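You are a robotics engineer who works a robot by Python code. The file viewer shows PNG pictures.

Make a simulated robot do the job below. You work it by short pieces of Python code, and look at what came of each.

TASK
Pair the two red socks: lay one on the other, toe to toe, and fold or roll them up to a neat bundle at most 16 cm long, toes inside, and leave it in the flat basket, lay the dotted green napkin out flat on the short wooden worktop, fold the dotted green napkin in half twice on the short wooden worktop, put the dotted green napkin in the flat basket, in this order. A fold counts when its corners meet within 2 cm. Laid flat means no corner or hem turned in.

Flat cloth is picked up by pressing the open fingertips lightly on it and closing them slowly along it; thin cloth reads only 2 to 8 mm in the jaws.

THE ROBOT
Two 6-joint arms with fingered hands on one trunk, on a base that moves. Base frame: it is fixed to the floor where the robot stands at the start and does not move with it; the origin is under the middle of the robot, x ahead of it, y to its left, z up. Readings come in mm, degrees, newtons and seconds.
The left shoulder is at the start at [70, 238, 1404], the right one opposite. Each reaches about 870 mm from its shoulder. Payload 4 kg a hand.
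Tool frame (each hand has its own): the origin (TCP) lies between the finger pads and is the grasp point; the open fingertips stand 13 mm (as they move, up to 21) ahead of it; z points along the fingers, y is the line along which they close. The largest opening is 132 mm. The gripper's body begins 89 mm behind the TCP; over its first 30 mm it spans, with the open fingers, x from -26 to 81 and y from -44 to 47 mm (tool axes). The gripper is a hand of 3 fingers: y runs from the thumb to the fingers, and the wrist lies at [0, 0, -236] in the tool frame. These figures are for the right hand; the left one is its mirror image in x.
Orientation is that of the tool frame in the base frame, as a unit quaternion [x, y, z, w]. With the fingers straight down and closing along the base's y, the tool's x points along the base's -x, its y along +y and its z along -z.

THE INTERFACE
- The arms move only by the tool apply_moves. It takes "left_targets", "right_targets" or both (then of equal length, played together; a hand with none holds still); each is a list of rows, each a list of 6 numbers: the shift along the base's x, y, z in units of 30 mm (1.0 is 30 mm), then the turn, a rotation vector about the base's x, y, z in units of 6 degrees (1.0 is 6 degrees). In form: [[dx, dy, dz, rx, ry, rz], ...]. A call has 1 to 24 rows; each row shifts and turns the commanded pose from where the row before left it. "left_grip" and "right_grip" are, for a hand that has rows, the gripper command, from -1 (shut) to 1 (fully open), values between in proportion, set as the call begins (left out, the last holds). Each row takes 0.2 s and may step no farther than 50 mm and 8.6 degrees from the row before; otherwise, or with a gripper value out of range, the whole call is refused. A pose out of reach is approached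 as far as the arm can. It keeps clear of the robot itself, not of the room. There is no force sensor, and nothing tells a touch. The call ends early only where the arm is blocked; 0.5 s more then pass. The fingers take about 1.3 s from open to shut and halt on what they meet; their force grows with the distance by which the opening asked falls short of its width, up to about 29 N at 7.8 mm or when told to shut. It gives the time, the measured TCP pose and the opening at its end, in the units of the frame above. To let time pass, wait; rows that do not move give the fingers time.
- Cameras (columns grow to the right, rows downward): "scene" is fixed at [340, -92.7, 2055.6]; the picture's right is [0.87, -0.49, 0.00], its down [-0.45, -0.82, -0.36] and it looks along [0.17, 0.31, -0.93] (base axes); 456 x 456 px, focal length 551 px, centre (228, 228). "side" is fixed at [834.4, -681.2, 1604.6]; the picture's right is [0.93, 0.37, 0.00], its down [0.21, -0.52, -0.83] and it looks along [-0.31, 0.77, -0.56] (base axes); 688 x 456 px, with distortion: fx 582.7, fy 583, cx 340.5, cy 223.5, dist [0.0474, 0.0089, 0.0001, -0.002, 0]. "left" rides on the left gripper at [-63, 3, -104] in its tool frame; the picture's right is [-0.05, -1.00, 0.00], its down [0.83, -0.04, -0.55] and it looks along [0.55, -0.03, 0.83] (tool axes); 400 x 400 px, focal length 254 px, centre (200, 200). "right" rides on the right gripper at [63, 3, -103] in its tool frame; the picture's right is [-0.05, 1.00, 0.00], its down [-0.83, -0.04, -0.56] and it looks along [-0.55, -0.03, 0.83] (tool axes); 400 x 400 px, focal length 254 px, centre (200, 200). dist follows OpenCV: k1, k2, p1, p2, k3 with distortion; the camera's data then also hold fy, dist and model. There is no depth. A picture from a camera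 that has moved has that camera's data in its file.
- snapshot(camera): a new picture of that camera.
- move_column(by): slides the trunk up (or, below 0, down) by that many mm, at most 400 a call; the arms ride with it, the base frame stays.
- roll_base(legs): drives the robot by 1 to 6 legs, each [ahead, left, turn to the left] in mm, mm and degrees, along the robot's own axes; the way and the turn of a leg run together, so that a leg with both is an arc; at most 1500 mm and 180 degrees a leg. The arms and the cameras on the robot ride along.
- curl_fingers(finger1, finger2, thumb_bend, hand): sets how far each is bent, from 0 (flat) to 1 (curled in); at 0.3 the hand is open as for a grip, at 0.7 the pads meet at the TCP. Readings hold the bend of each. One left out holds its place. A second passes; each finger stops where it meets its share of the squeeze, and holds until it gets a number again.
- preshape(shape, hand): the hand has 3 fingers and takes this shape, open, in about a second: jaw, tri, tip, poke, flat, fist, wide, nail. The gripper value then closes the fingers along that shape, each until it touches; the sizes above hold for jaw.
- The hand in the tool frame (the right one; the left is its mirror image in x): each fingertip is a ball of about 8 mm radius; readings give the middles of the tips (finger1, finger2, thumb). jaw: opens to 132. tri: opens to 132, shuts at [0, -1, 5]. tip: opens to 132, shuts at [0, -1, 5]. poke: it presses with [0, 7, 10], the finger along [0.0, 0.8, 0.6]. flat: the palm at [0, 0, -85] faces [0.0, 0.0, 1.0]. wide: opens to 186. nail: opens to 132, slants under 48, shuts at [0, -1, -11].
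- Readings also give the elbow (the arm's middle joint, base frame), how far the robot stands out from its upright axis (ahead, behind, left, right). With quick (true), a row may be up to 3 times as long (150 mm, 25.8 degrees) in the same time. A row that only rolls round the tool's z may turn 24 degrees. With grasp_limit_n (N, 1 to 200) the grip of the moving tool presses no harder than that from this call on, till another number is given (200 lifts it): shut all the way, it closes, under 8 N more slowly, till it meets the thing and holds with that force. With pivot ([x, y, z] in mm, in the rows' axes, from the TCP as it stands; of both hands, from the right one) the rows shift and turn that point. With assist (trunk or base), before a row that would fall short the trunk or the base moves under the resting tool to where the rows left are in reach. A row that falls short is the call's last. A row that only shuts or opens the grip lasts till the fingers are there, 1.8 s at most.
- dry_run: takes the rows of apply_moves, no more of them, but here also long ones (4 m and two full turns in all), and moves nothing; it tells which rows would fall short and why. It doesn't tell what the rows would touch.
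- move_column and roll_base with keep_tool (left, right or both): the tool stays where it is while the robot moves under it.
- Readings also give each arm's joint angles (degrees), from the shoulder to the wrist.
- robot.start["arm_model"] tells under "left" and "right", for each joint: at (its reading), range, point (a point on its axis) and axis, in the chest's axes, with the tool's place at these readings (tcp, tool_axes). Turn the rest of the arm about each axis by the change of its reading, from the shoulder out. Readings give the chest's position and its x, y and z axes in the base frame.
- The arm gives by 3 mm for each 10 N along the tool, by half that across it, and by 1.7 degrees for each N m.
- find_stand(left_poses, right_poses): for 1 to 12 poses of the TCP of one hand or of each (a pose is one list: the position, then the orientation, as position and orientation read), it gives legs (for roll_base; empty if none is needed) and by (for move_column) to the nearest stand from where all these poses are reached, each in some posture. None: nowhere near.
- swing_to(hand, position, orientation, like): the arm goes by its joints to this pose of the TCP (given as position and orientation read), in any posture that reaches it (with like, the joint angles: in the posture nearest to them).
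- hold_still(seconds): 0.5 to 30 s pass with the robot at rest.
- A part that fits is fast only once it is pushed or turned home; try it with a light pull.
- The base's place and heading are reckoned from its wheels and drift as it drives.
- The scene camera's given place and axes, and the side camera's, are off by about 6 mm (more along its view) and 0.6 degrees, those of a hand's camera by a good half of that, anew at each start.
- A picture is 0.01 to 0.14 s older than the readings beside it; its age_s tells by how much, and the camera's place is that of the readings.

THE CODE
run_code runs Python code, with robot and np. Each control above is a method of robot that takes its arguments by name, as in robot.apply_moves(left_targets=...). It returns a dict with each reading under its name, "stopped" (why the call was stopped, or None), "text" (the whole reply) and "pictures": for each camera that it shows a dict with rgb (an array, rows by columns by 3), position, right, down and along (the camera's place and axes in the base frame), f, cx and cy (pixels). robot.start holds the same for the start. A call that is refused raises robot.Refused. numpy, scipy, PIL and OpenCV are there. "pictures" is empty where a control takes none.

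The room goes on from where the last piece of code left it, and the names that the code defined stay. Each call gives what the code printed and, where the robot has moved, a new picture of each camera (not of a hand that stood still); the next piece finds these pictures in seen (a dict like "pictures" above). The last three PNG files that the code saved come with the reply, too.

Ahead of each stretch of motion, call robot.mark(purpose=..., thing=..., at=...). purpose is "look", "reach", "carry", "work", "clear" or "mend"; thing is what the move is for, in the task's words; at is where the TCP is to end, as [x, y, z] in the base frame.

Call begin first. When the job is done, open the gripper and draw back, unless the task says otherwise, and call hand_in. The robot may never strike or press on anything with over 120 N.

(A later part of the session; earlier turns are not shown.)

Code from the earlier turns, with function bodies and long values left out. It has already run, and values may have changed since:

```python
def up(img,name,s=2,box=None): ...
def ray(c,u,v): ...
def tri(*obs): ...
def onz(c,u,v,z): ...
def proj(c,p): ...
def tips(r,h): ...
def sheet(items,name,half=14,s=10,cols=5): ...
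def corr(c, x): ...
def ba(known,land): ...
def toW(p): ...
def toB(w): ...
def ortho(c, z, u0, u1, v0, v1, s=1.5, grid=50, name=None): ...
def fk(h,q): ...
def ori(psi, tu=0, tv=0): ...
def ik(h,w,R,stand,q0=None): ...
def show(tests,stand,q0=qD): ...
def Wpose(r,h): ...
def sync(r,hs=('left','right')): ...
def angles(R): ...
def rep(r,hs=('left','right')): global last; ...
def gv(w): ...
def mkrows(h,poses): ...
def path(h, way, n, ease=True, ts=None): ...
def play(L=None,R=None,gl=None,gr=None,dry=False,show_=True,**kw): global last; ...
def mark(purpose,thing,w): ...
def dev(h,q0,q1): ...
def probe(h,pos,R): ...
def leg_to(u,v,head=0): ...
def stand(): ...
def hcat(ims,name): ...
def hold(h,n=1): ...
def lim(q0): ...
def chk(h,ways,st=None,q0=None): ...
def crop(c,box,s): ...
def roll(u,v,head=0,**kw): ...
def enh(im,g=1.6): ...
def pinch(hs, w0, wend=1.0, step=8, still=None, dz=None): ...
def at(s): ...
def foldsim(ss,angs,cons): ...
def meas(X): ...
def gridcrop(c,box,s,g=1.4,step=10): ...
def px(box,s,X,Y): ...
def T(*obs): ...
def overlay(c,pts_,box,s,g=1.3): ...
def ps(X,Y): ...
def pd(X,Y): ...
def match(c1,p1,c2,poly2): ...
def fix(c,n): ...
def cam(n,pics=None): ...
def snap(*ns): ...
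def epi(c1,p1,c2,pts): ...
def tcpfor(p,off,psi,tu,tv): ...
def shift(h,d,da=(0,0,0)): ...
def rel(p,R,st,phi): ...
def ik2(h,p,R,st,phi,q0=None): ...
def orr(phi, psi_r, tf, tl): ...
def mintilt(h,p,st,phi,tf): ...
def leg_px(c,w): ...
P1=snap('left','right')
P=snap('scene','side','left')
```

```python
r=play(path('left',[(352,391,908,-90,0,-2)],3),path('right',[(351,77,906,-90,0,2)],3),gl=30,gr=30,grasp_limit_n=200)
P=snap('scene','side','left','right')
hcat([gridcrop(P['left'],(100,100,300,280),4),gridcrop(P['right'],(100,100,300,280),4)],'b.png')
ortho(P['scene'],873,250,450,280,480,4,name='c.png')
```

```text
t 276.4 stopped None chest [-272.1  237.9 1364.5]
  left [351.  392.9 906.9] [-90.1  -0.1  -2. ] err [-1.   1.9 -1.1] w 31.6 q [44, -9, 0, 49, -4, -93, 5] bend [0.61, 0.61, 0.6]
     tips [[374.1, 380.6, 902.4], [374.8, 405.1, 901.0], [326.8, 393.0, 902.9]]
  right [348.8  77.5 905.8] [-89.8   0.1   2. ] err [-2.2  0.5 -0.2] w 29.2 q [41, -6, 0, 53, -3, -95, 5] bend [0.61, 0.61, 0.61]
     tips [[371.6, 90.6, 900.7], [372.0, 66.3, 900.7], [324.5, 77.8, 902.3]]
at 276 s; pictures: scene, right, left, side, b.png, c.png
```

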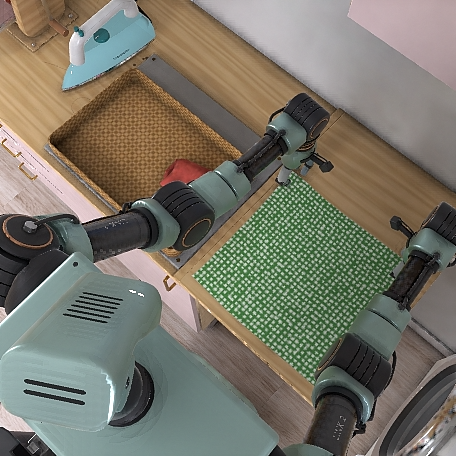

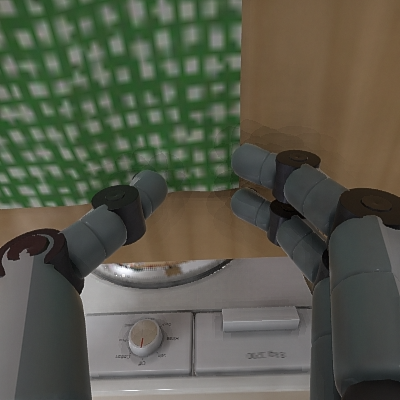

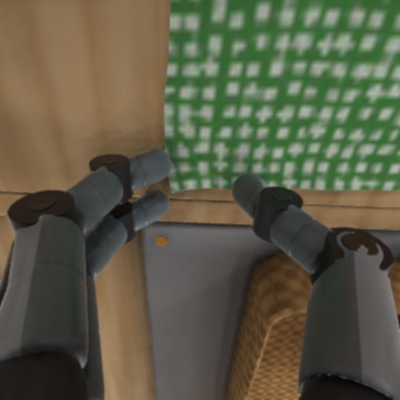

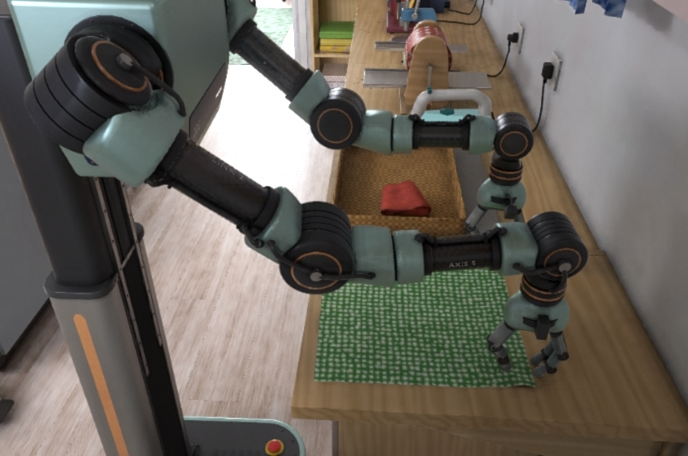

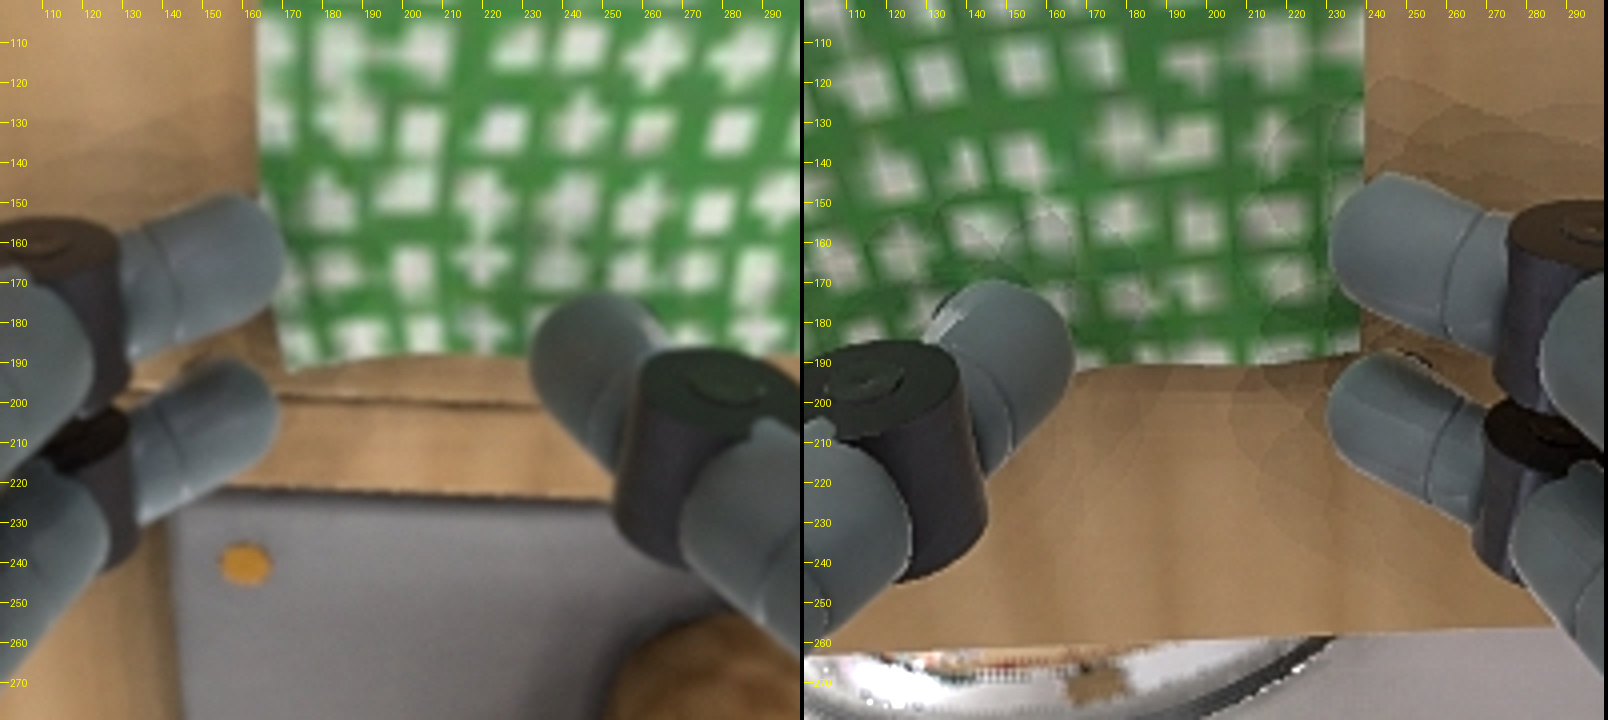

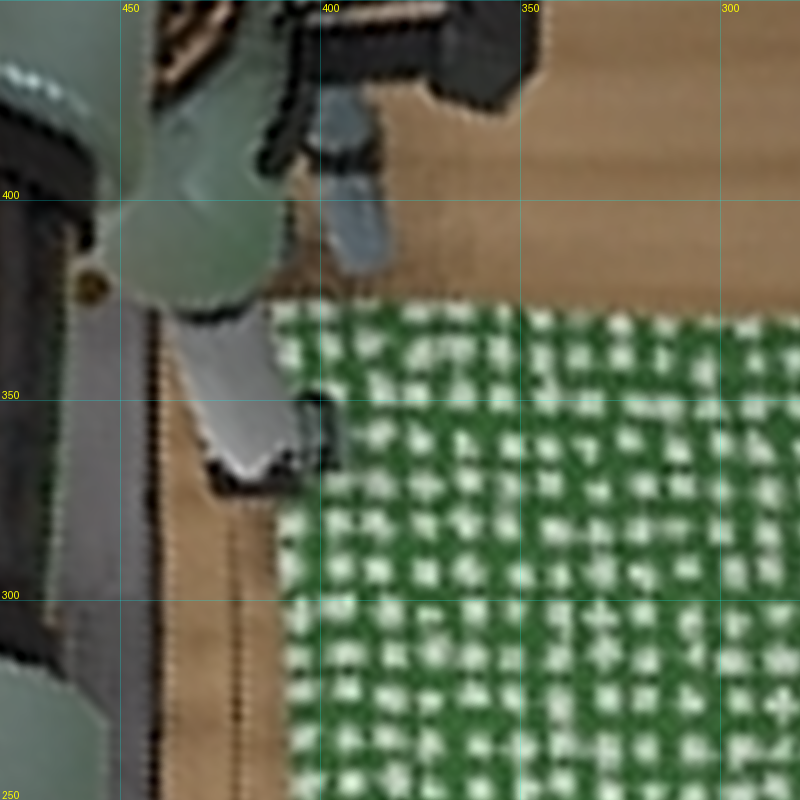

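```python
mark('reach','dotted green napkin',(346,77,885))
r=play(path('left',[(343,390,895,-90,0,-2),(343,390,884.8,-90,0,-2)],4),path('right',[(346,77,895,-90,0,2),(346,77,884.8,-90,0,2)],4))
r=pinch(['left','right'],30,15,step=8,still={'left':-1,'right':-1})
P=snap('side','left','right')
hcat([gridcrop(P['left'],(100,100,300,280),4),gridcrop(P['right'],(100,100,300,280),4)],'b.png')
enh(crop(P['side'],(470,300,570,410),7),1.3).save('c.png')
```

```text
t 277.6 stopped None chest [-273.9  237.5 1365.2]
  left [340.6 390.  887.2] [-90.1   0.   -2. ] err [-2.4 -0.   2.4] w 30.0 q [42, -9, 0, 49, -5, -91, 5] bend [0.61, 0.61, 0.61]
     tips [[363.6, 377.8, 882.7], [363.3, 401.7, 881.7], [317.5, 389.8, 883.0]]
  right [342.9  77.5 887. ] [-89.8   0.2   1.9] err [-3.1  0.5  2.2] w 29.8 q [40, -6, 0, 52, -3, -92, 5] bend [0.61, 0.61, 0.61]
     tips [[365.8, 90.6, 881.9], [364.7, 65.7, 881.6], [318.6, 77.9, 883.4]]
22.5 [(17.7, 885.9), (18.6, 884.3)]
15.0 [(11.7, 884.7), (11.8, 885.8)]
t 279.2 stopped None chest [-272.5  238.3 1365.5]
  left [333.3 390.1 884.7] [-90.1  -0.1  -2.2] err [-2.2  0.1 -0.1] w 11.7 q [40, -9, 0, 52, -5, -92, 5] bend [0.71, 0.71, 0.68]
     tips [[340.3, 378.0, 883.4], [340.2, 402.2, 882.5], [327.9, 390.6, 884.9]]
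  right [336.5  77.5 885.8] [-89.9   0.1   2. ] err [-2.   0.5  1. ] w 11.8 q [39, -7, 0, 55, -3, -93, 5] bend [0.7, 0.7, 0.68]
     tips [[346.7, 89.4, 883.4], [345.7, 64.7, 882.4], [328.5, 76.7, 884.3]]
at 280 s; pictures: scene, right, left, side, b.png, c.png
```

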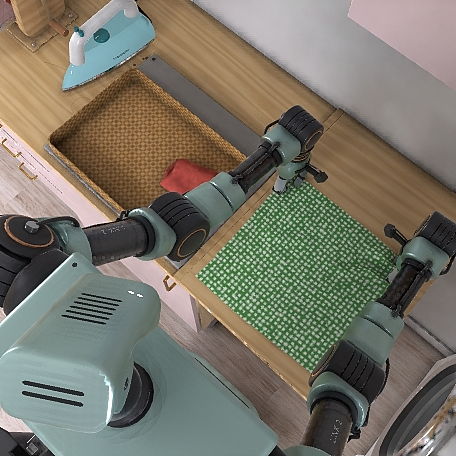

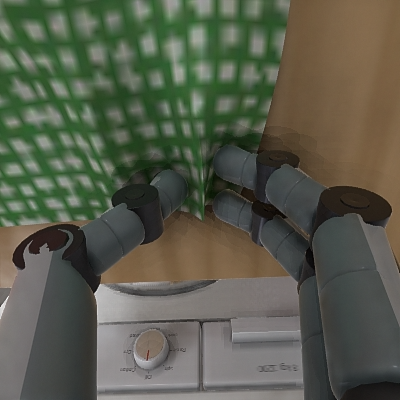

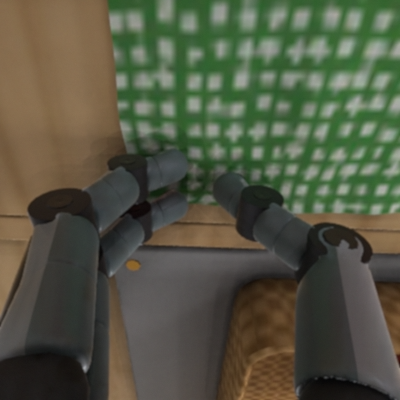

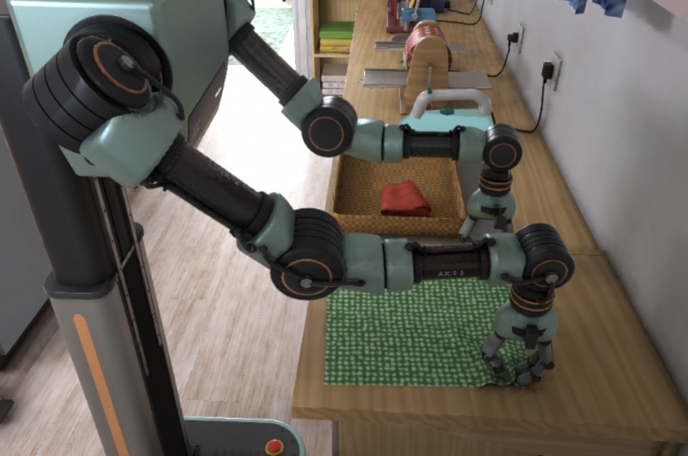

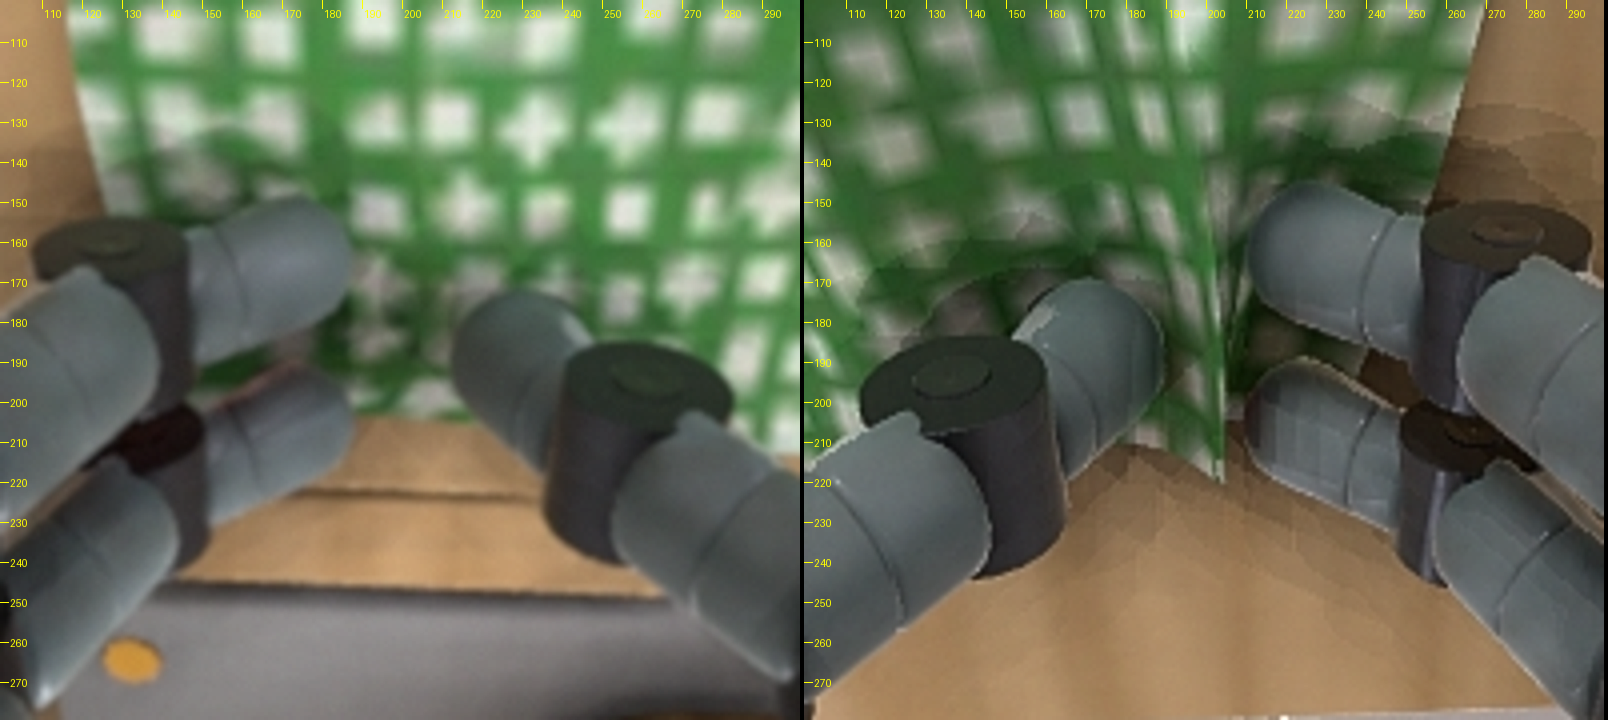

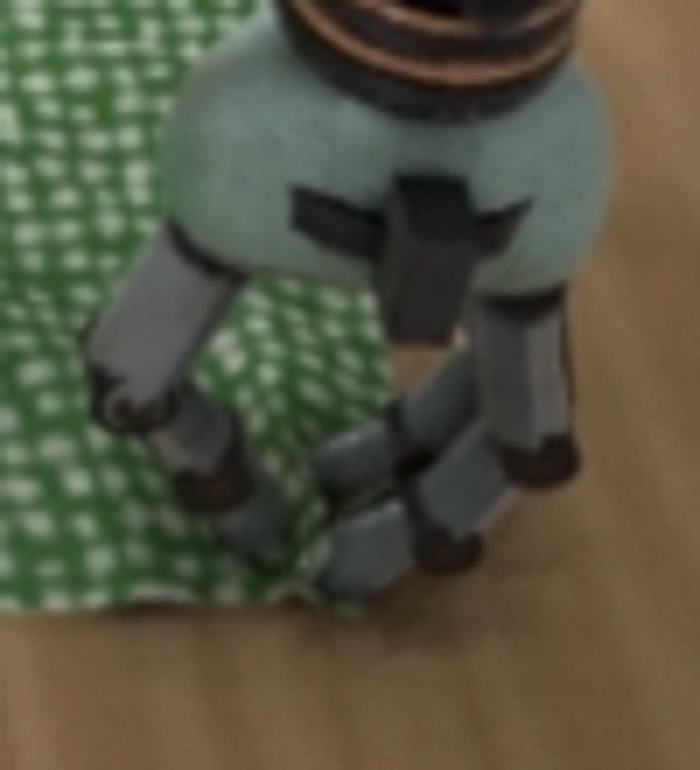

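```python
r=pinch(['right'],15,1.0,step=7,still={'right':-1})
r=play(None,hold('right',2),gr=0,grasp_limit_n=14)
mark('mend','dotted green napkin',(358,393,908))
r=play(path('left',[shift('left',(0,0,14)),(356,393,910,-84,4,-2)],4),None)
r=robot.curl_fingers(finger1=0.55,finger2=0.55,thumb_bend=0.70,hand='left');rep(r,['left']);print(r['left_fingertips'])
P=snap('scene','side','left','right')
hcat([gridcrop(P['left'],(100,100,300,280),4),gridcrop(P['right'],(100,100,300,280),4)],'b.png')
ortho(P['scene'],873,-30,480,-30,480,1.6,name='c.png')
```

```text
8.0 [(8.3, 884.9)]
1.0 [(4.8, 885.0)]
t 282.6 stopped None chest [-274.4  237.7 1364.8]
  right [329.4  77.7 885. ] [-89.9   0.1   2. ] err [-2.1  0.7  0.2] w 4.8 q [37, -7, 0, 57, -4, -94, 4] bend [0.71, 0.71, 0.71]
     tips [[335.9, 90.0, 883.2], [336.9, 65.8, 881.2], [326.4, 78.4, 884.0]]
t 283.5 stopped None chest [-274.8  237.8 1364.8]
  right [329.4  77.6 885.5] [-89.8   0.1   1.9] err [-2.1  0.6  0.7] w 3.1 q [37, -7, 0, 57, -4, -94, 4] bend [0.71, 0.71, 0.72]
     tips [[335.1, 90.6, 881.7], [336.7, 65.7, 881.1], [326.4, 78.3, 884.5]]
t 285.5 stopped None chest [-273.8  237.9 1364.8]
  left [353.9 393.5 909.4] [-83.8   4.2  -2.4] err [-2.1  0.5 -0.6] w 14.5 q [41, -9, 0, 55, -5, -92, 10] bend [0.66, 0.65, 0.66]
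     tips [[370.4, 382.8, 905.2], [369.0, 406.9, 903.6], [336.7, 390.8, 904.5]]
t 286.4 stopped None chest [-273.8  237.9 1364.8]
  left [353.8 393.4 909.5] [-83.8   4.2  -2.4] err [-2.2  0.4 -0.5] w 28.2 q [41, -9, 0, 55, -5, -92, 10] bend [0.55, 0.55, 0.7]
     tips [[388.0, 384.5, 907.3], [384.7, 408.3, 905.2], [345.1, 392.2, 905.1]]
[[-12.4, 32.8, 5.0], [11.7, 31.9, 5.9], [-0.1, -9.1, 3.8]]
at 286 s; pictures: scene, right, left, side, b.png, c.png
```

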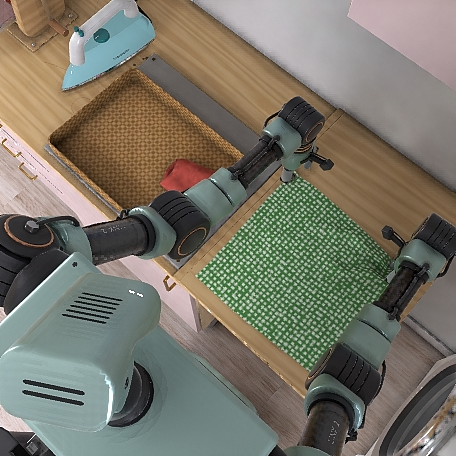

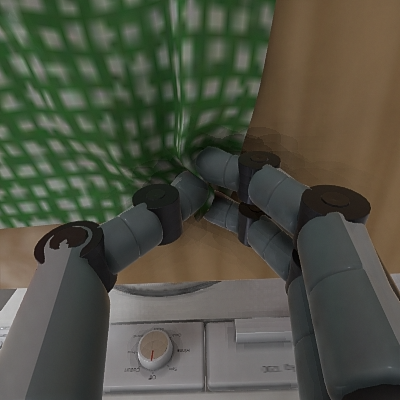

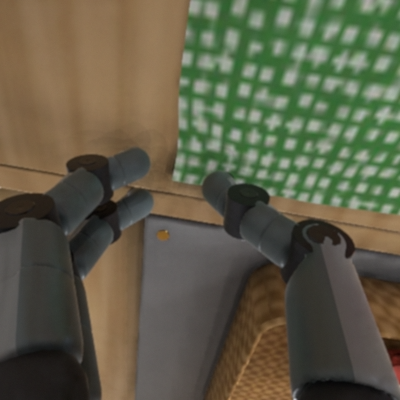

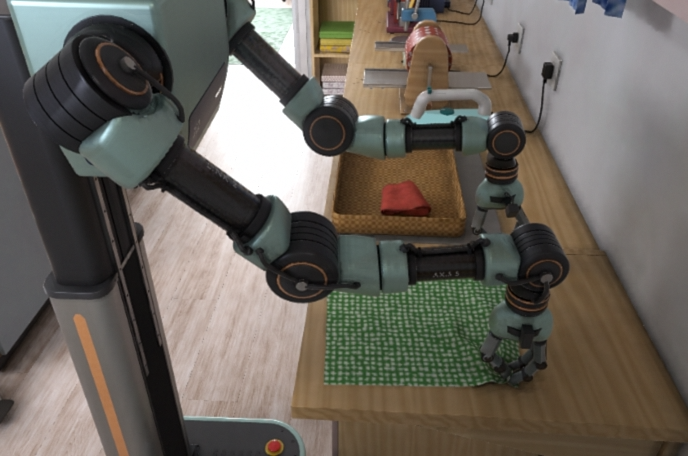

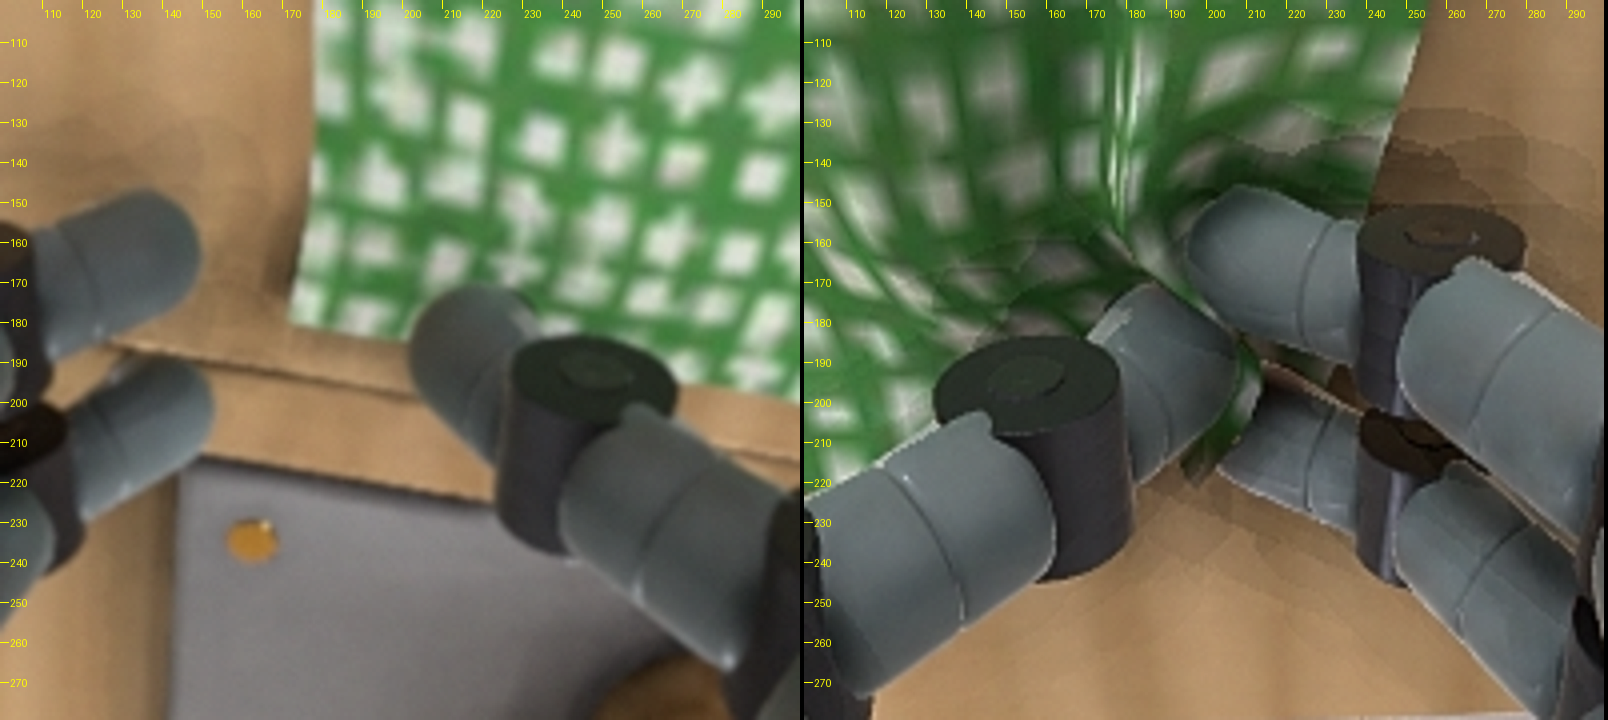

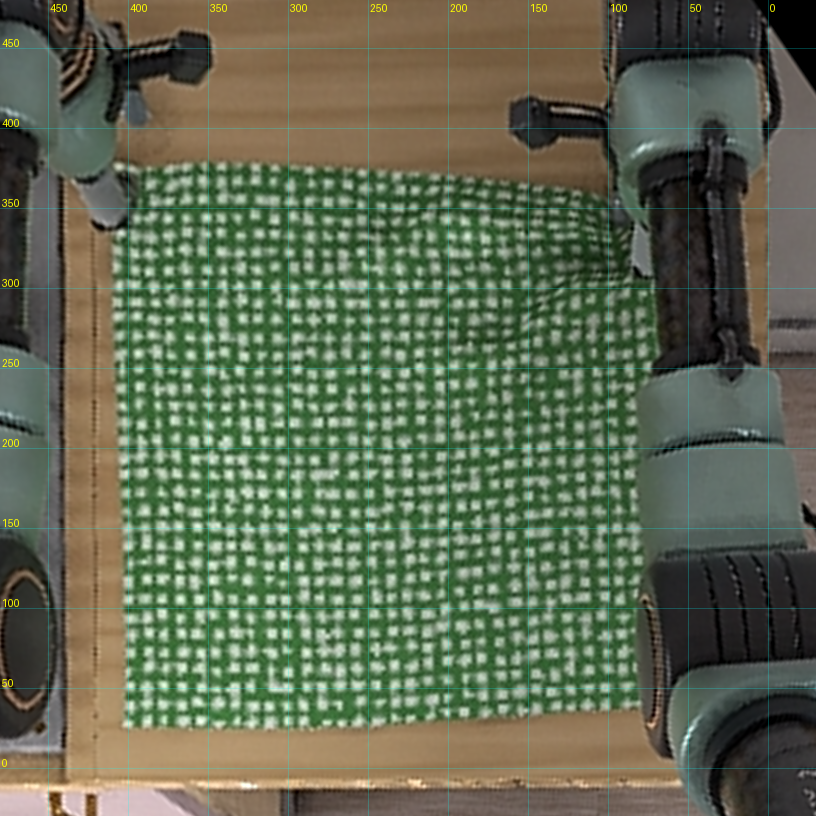

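```python
hcat([gridcrop(P['scene'],(275,155,315,195),16,1.2,5),gridcrop(P['left'],(150,130,220,200),10,1.2,5)],'a.png')
print([toW(onz(P['left'],171.5,180,z)) for z in(874,880,886)],toW(onz(P['left'],178,135,874)),toW(onz(P['left'],189,3,874)),toW(onz(P['left'],298,199,874)))
print('s1',toW(onz(P['left'],162.5,234.5,870)))
```

```text
[array([371.8, 409.6, 874. ]), array([371.2, 406.5, 880. ]), array([370.5, 403.3, 886. ])] [371.  379.8 874. ] [372.9 318.2 874. ] [289.1 407.8 874. ]
s1 [374.4 458.8 870. ]
at 286 s; pictures: a.png
```

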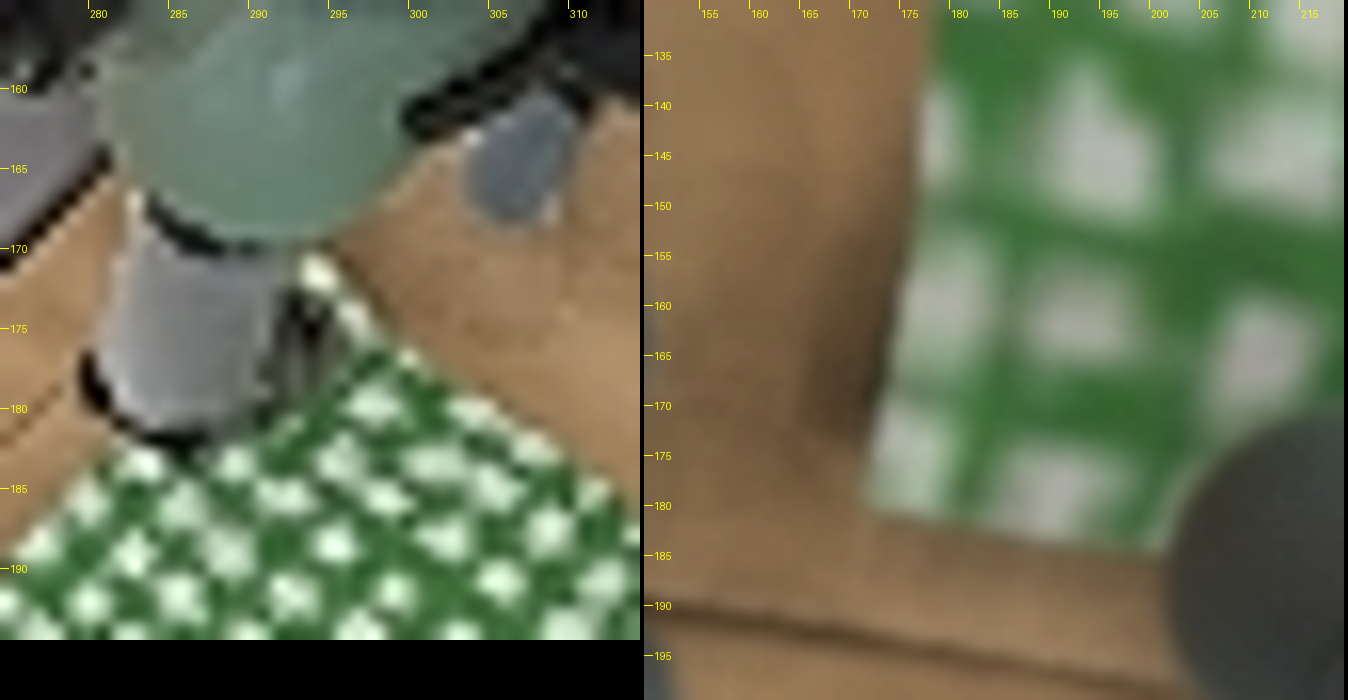

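```python
mark('reach','dotted green napkin',(351,389,885))
r=play(path('left',[(351.5,389,896,-84,7,-3),(351.5,389,884.5,-84,7,-3)],4),None)
r=robot.curl_fingers(finger1=0.69,finger2=0.69,hand='left');rep(r,['left'])
P=snap('left')
hcat([gridcrop(P['left'],(100,100,300,280),5)],'b.png')
```

```text
t 287.7 stopped None chest [-275.5  238.  1365.3]
  left [350.8 389.3 887.8] [-84.1   7.2  -3.4] err [-0.7  0.3  3.3] w 27.4 q [37, -9, 0, 57, -4, -87, 10] bend [0.55, 0.55, 0.71]
     tips [[385.1, 380.2, 887.6], [381.9, 404.0, 884.9], [343.9, 388.4, 883.1]]
t 288.5 stopped None chest [-275.2  238.  1365.2]
  left [351.  389.4 887.2] [-84.1   7.2  -3.4] err [-0.5  0.4  2.7] w 9.2 q [37, -9, 0, 57, -4, -86, 10] bend [0.66, 0.68, 0.7]
     tips [[365.8, 378.9, 884.2], [361.1, 402.1, 881.5], [344.0, 388.5, 882.5]]
at 289 s; pictures: scene, left, side, b.png
```

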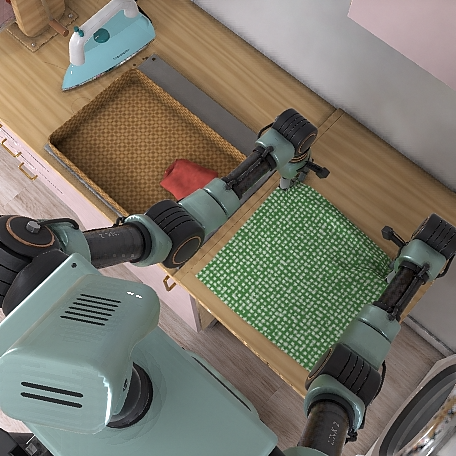

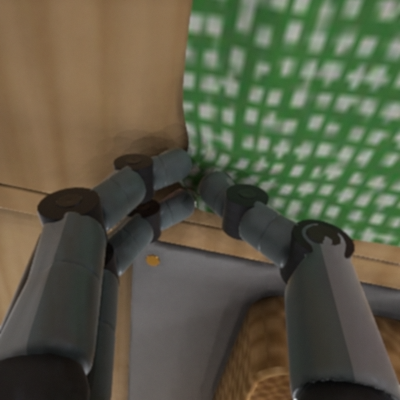

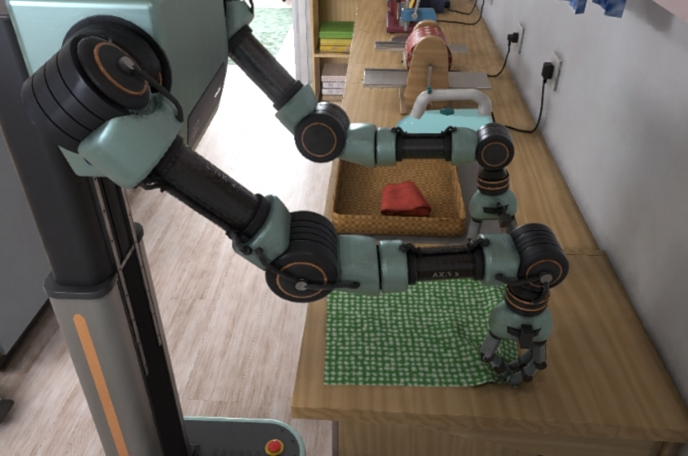

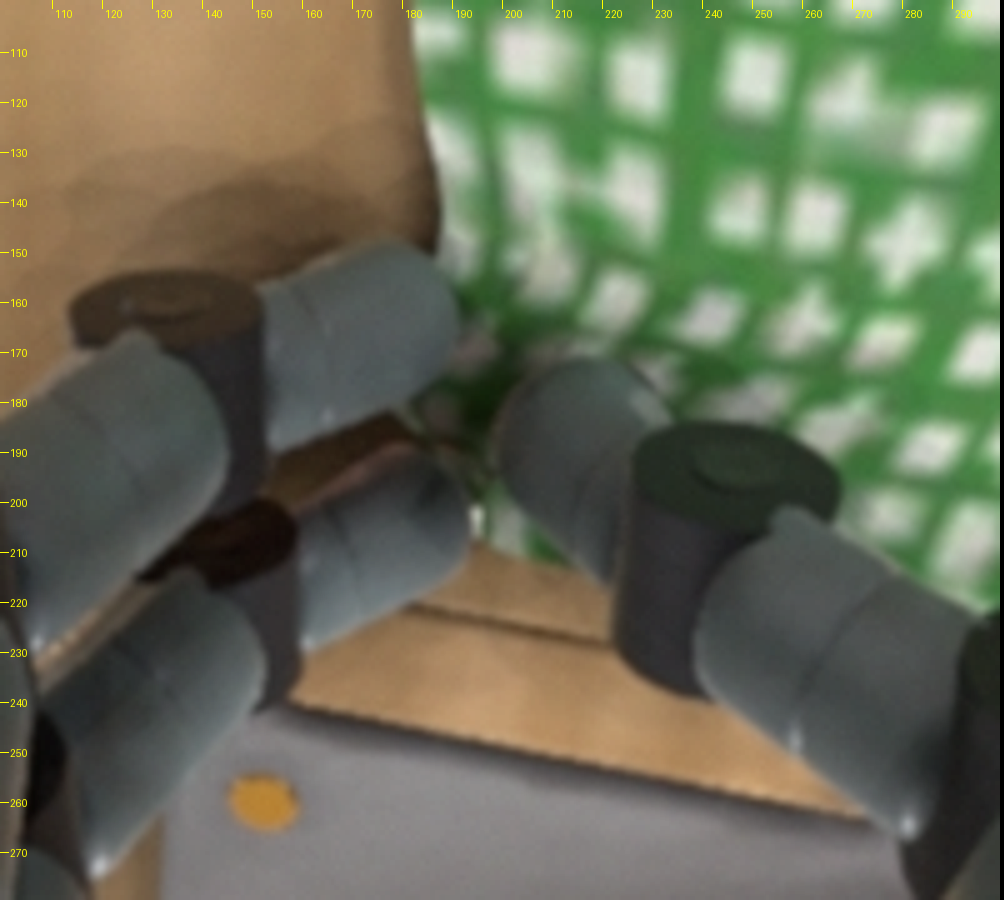

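```python
r=play(hold('left',2),None,gl=0,grasp_limit_n=14)
mark('work','dotted green napkin',(312,76,915))
r=play(path('left',[(348,389,895,-85,7,-4),(336,389,915,-87,8,-7)],4),path('right',[(328,77,895,-90,3,3),(312,75,915,-90,8,7)],4))
P=snap('scene','side','left','right')
hcat([gridcrop(P['left'],(100,100,300,280),4),gridcrop(P['right'],(100,100,300,280),4)],'b.png')
enh(crop(P['side'],(440,290,570,410),7),1.3).save('c.png')
```

```text
t 289.6 stopped None chest [-274.1  237.5 1365. ]
  left [352.6 389.2 888.6] [-84.1   7.4  -3.3] err [1.1 0.2 4.1] w 0.0 q [37, -9, 0, 57, -4, -86, 10] bend [0.71, 0.71, 0.7]
     tips [[359.1, 377.5, 883.6], [356.4, 401.4, 883.5], [346.2, 388.3, 883.3]]
t 291.0 stopped None chest [-273.8  238.9 1363.8]
  left [334.8 390.3 918.1] [-86.9   8.3  -7. ] err [-1.2  1.3  3.1] w 0.0 q [32, -8, 0, 70, 0, -94, 6] bend [0.72, 0.74, 0.7]
     tips [[337.9, 378.0, 916.4], [332.6, 401.1, 913.2], [335.7, 390.2, 916.4]]
  right [310.3  75.9 915.3] [-89.7   8.    6.7] err [-1.7  0.9  0.3] w 2.2 q [26, -6, 0, 80, 1, -97, 3] bend [0.71, 0.71, 0.72]
     tips [[316.4, 89.1, 913.4], [318.2, 64.4, 911.0], [305.7, 75.9, 912.6]]
at 291 s; pictures: scene, right, left, side, b.png, c.png
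```

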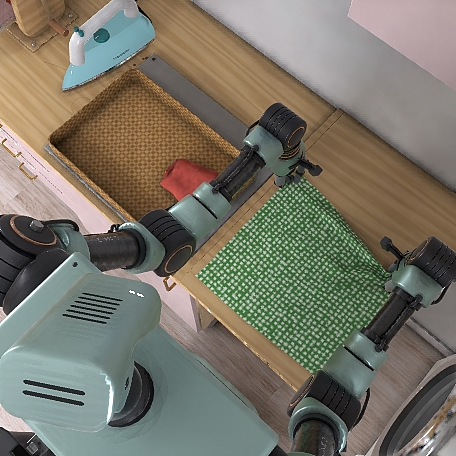

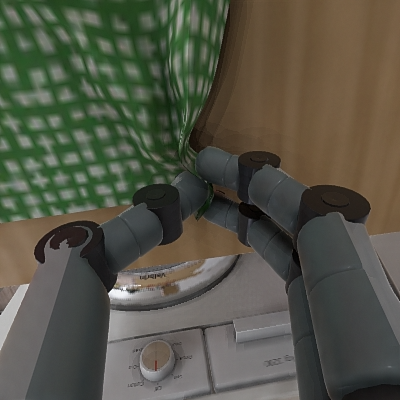

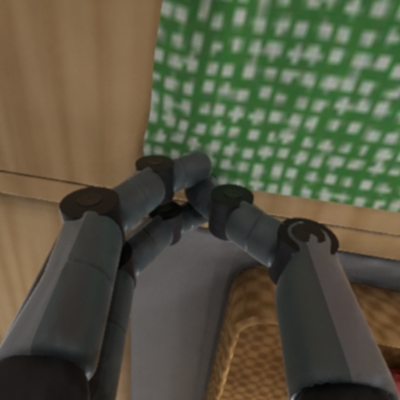

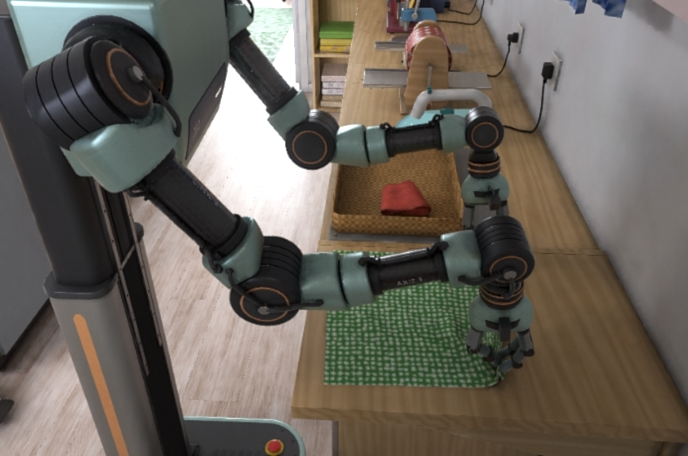

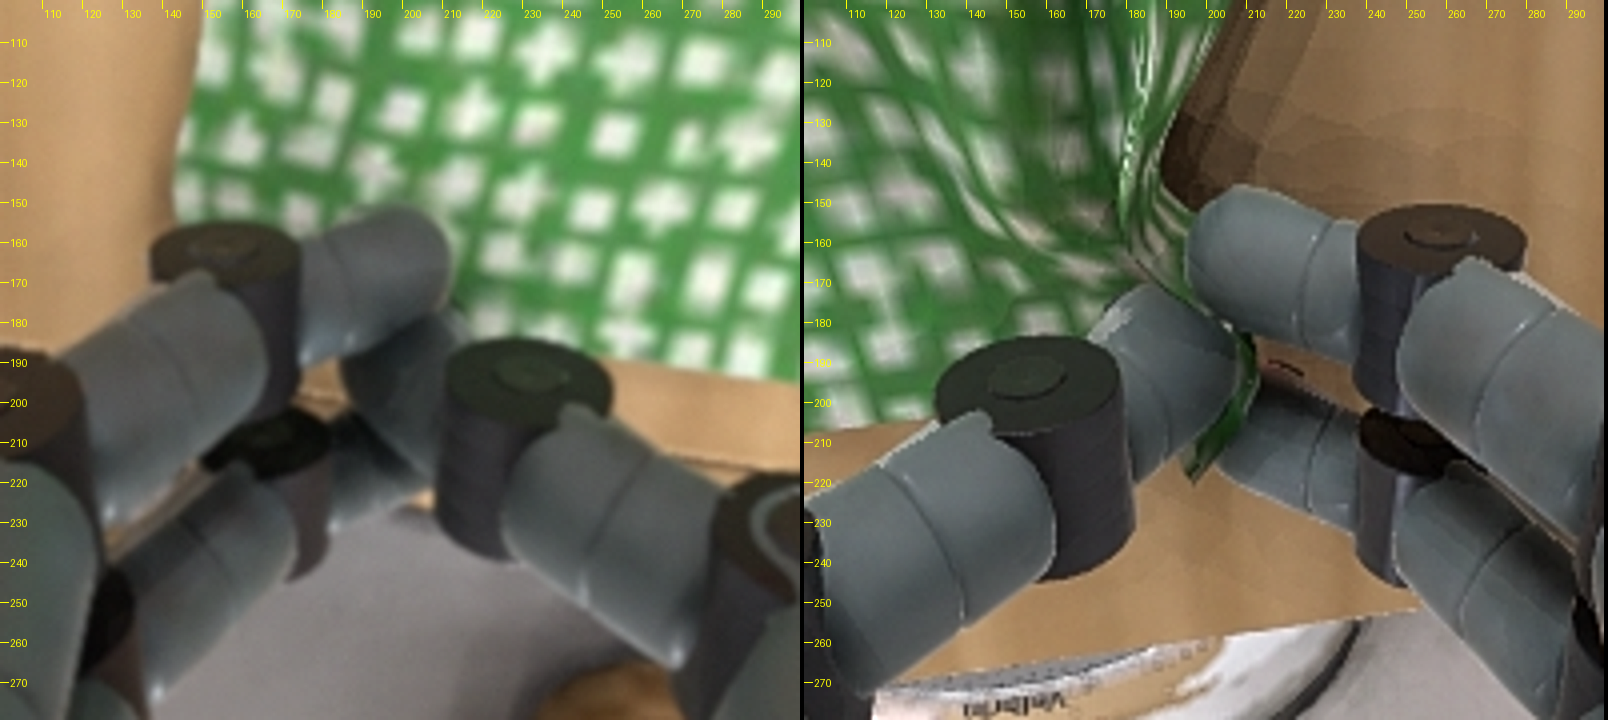

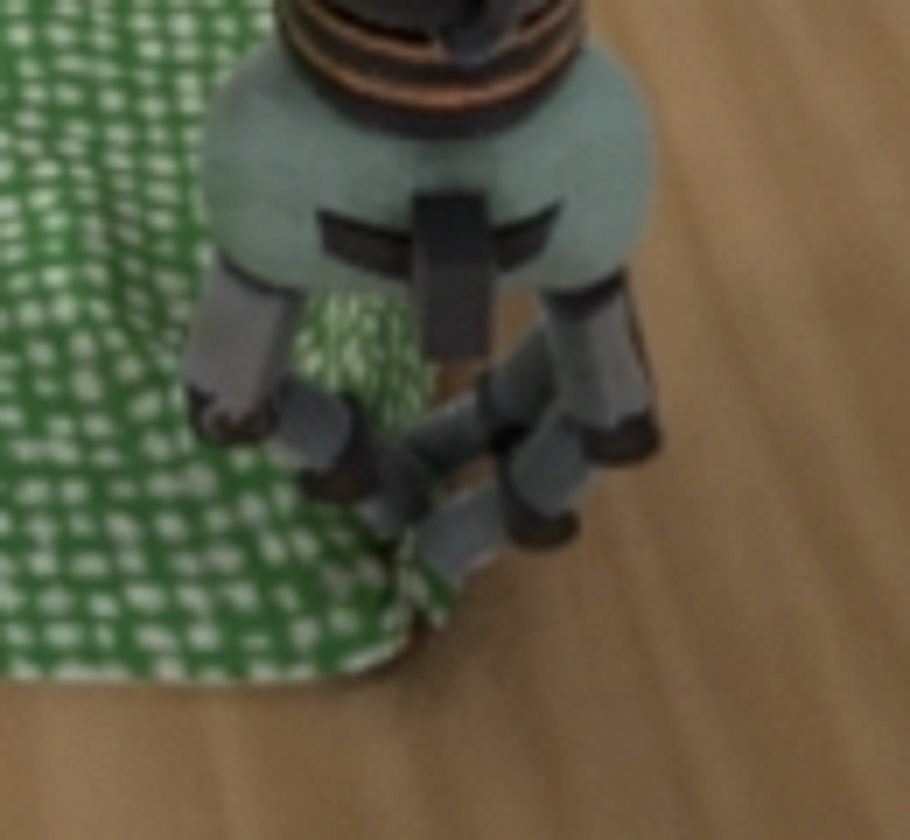

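```python
mark('mend','dotted green napkin',(336,390,885))
r=robot.curl_fingers(finger1=0.47,finger2=0.47,thumb_bend=0.70,hand='left');rep(r,['left']);print(r['left_fingertips'])
P=snap('scene','left')
hcat([gridcrop(P['left'],(80,100,280,280),4),gridcrop(P['scene'],(265,150,335,220),10,1.2,5)],'b.png')
```

```text
t 292.7 stopped None chest [-273.7  238.9 1363.8]
  left [334.6 390.3 916.9] [-86.9   8.3  -7. ] err [-1.4  1.3  1.9] w 21.5 q [32, -8, 0, 70, 0, -94, 6] bend [0.59, 0.62, 0.7]
     tips [[361.0, 379.1, 916.3], [355.5, 402.8, 911.5], [326.8, 388.2, 912.0]]
[[-12.2, 25.3, 5.8], [12.1, 20.7, 6.8], [-1.1, -8.5, 3.9]]
at 293 s; pictures: scene, left, side, b.png
```

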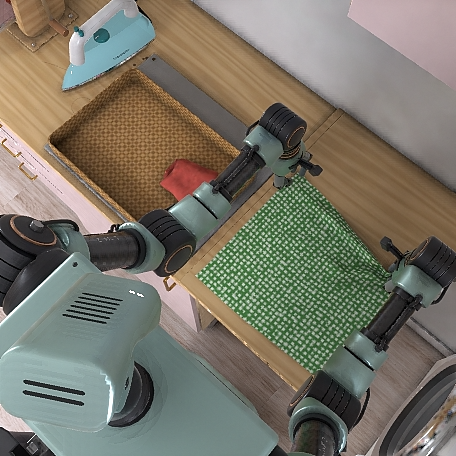

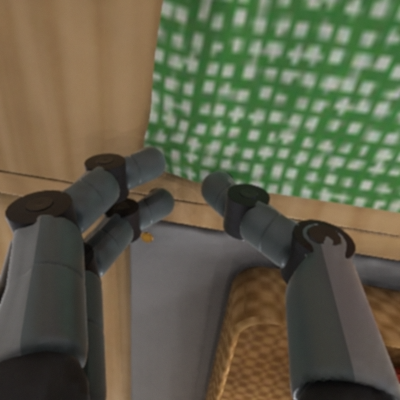

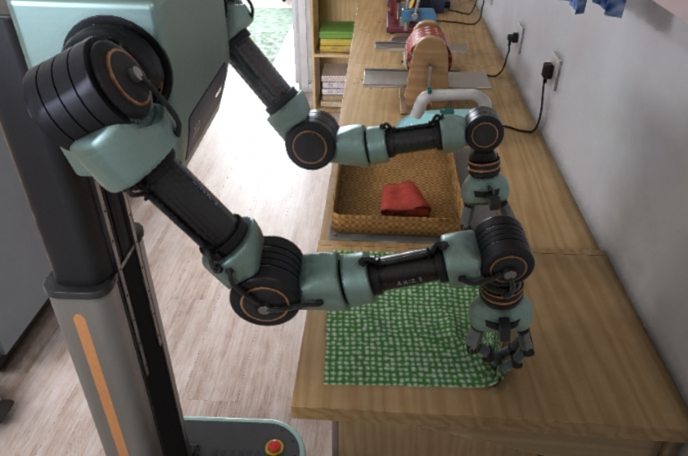

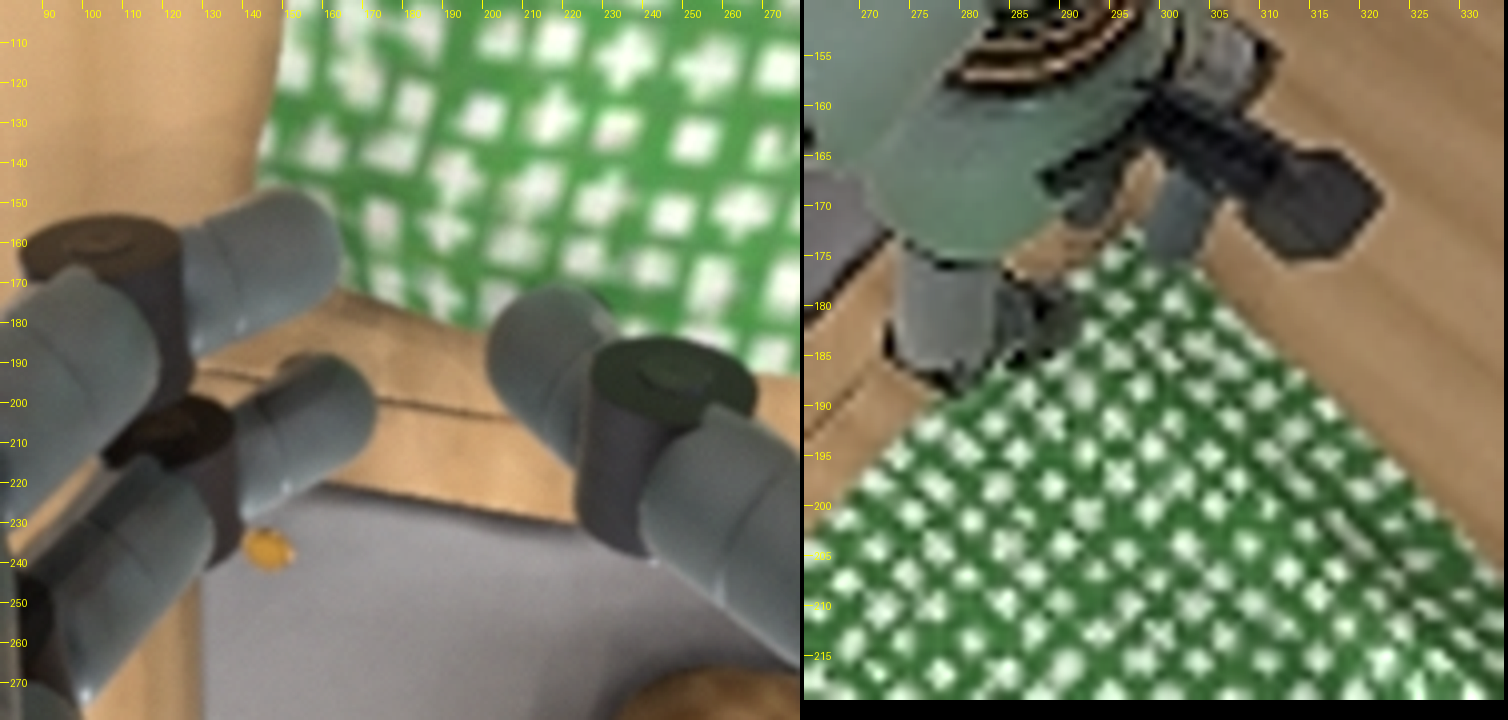

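```python
print(r['text'][:600])
r=robot.curl_fingers(finger1=0.47,finger2=0.47,hand='left');rep(r,['left']);print(r['left_fingertips'])
P=snap('scene','left')
hcat([gridcrop(P['left'],(80,100,280,280),4),gridcrop(P['scene'],(265,150,335,220),10,1.2,5)],'b.png')
```

```text
clock: 292.7
left_position: [747.9, 318.2, 916.9]
left_orientation: [0.566, 0.819, 0.02, 0.093]
left_grip_width: 21.5
left_shape: fingers
left_bend: [0.59, 0.62, 0.7]
left_fingertips: [[-12.2, 25.3, 5.8], [12.1, 20.7, 6.8], [-1.1, -8.5, 3.9]]
left_joint angles: [32.1, -8.2, 0.0, 70.1, -0.4, -93.5, 6.0]
left_elbow: [396.9, 250.7, 1113.0]
right_position: [819.8, 11.3, 914.9]
right_orientation: [0.587, 0.804, 0.094, -0.007]
right_grip_width: 2.2
right_shape: jaw
right_bend: [0.71, 0.71, 0.72]
right_fingertips: [[12.8, 5.7, 4.3], [-12.1, 7.3, 4.0], [-0.3, -4.9, 2.0]]
right_joint angles: [25.9, -5.
t 293.8 stopped None chest [-273.7  238.9 1363.8]
  left [334.6 390.4 916.8] [-86.9   8.3  -7. ] err [-1.4  1.4  1.8] w 40.8 q [32, -8, 0, 70, 0, -94, 6] bend [0.47, 0.48, 0.7]
     tips [[380.2, 380.8, 919.9], [378.8, 405.4, 917.1], [326.8, 388.3, 911.9]]
[[-12.0, 44.9, 4.7], [12.8, 44.7, 4.3], [-1.1, -8.5, 3.9]]
at 294 s; pictures: scene, left, side, b.png
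```

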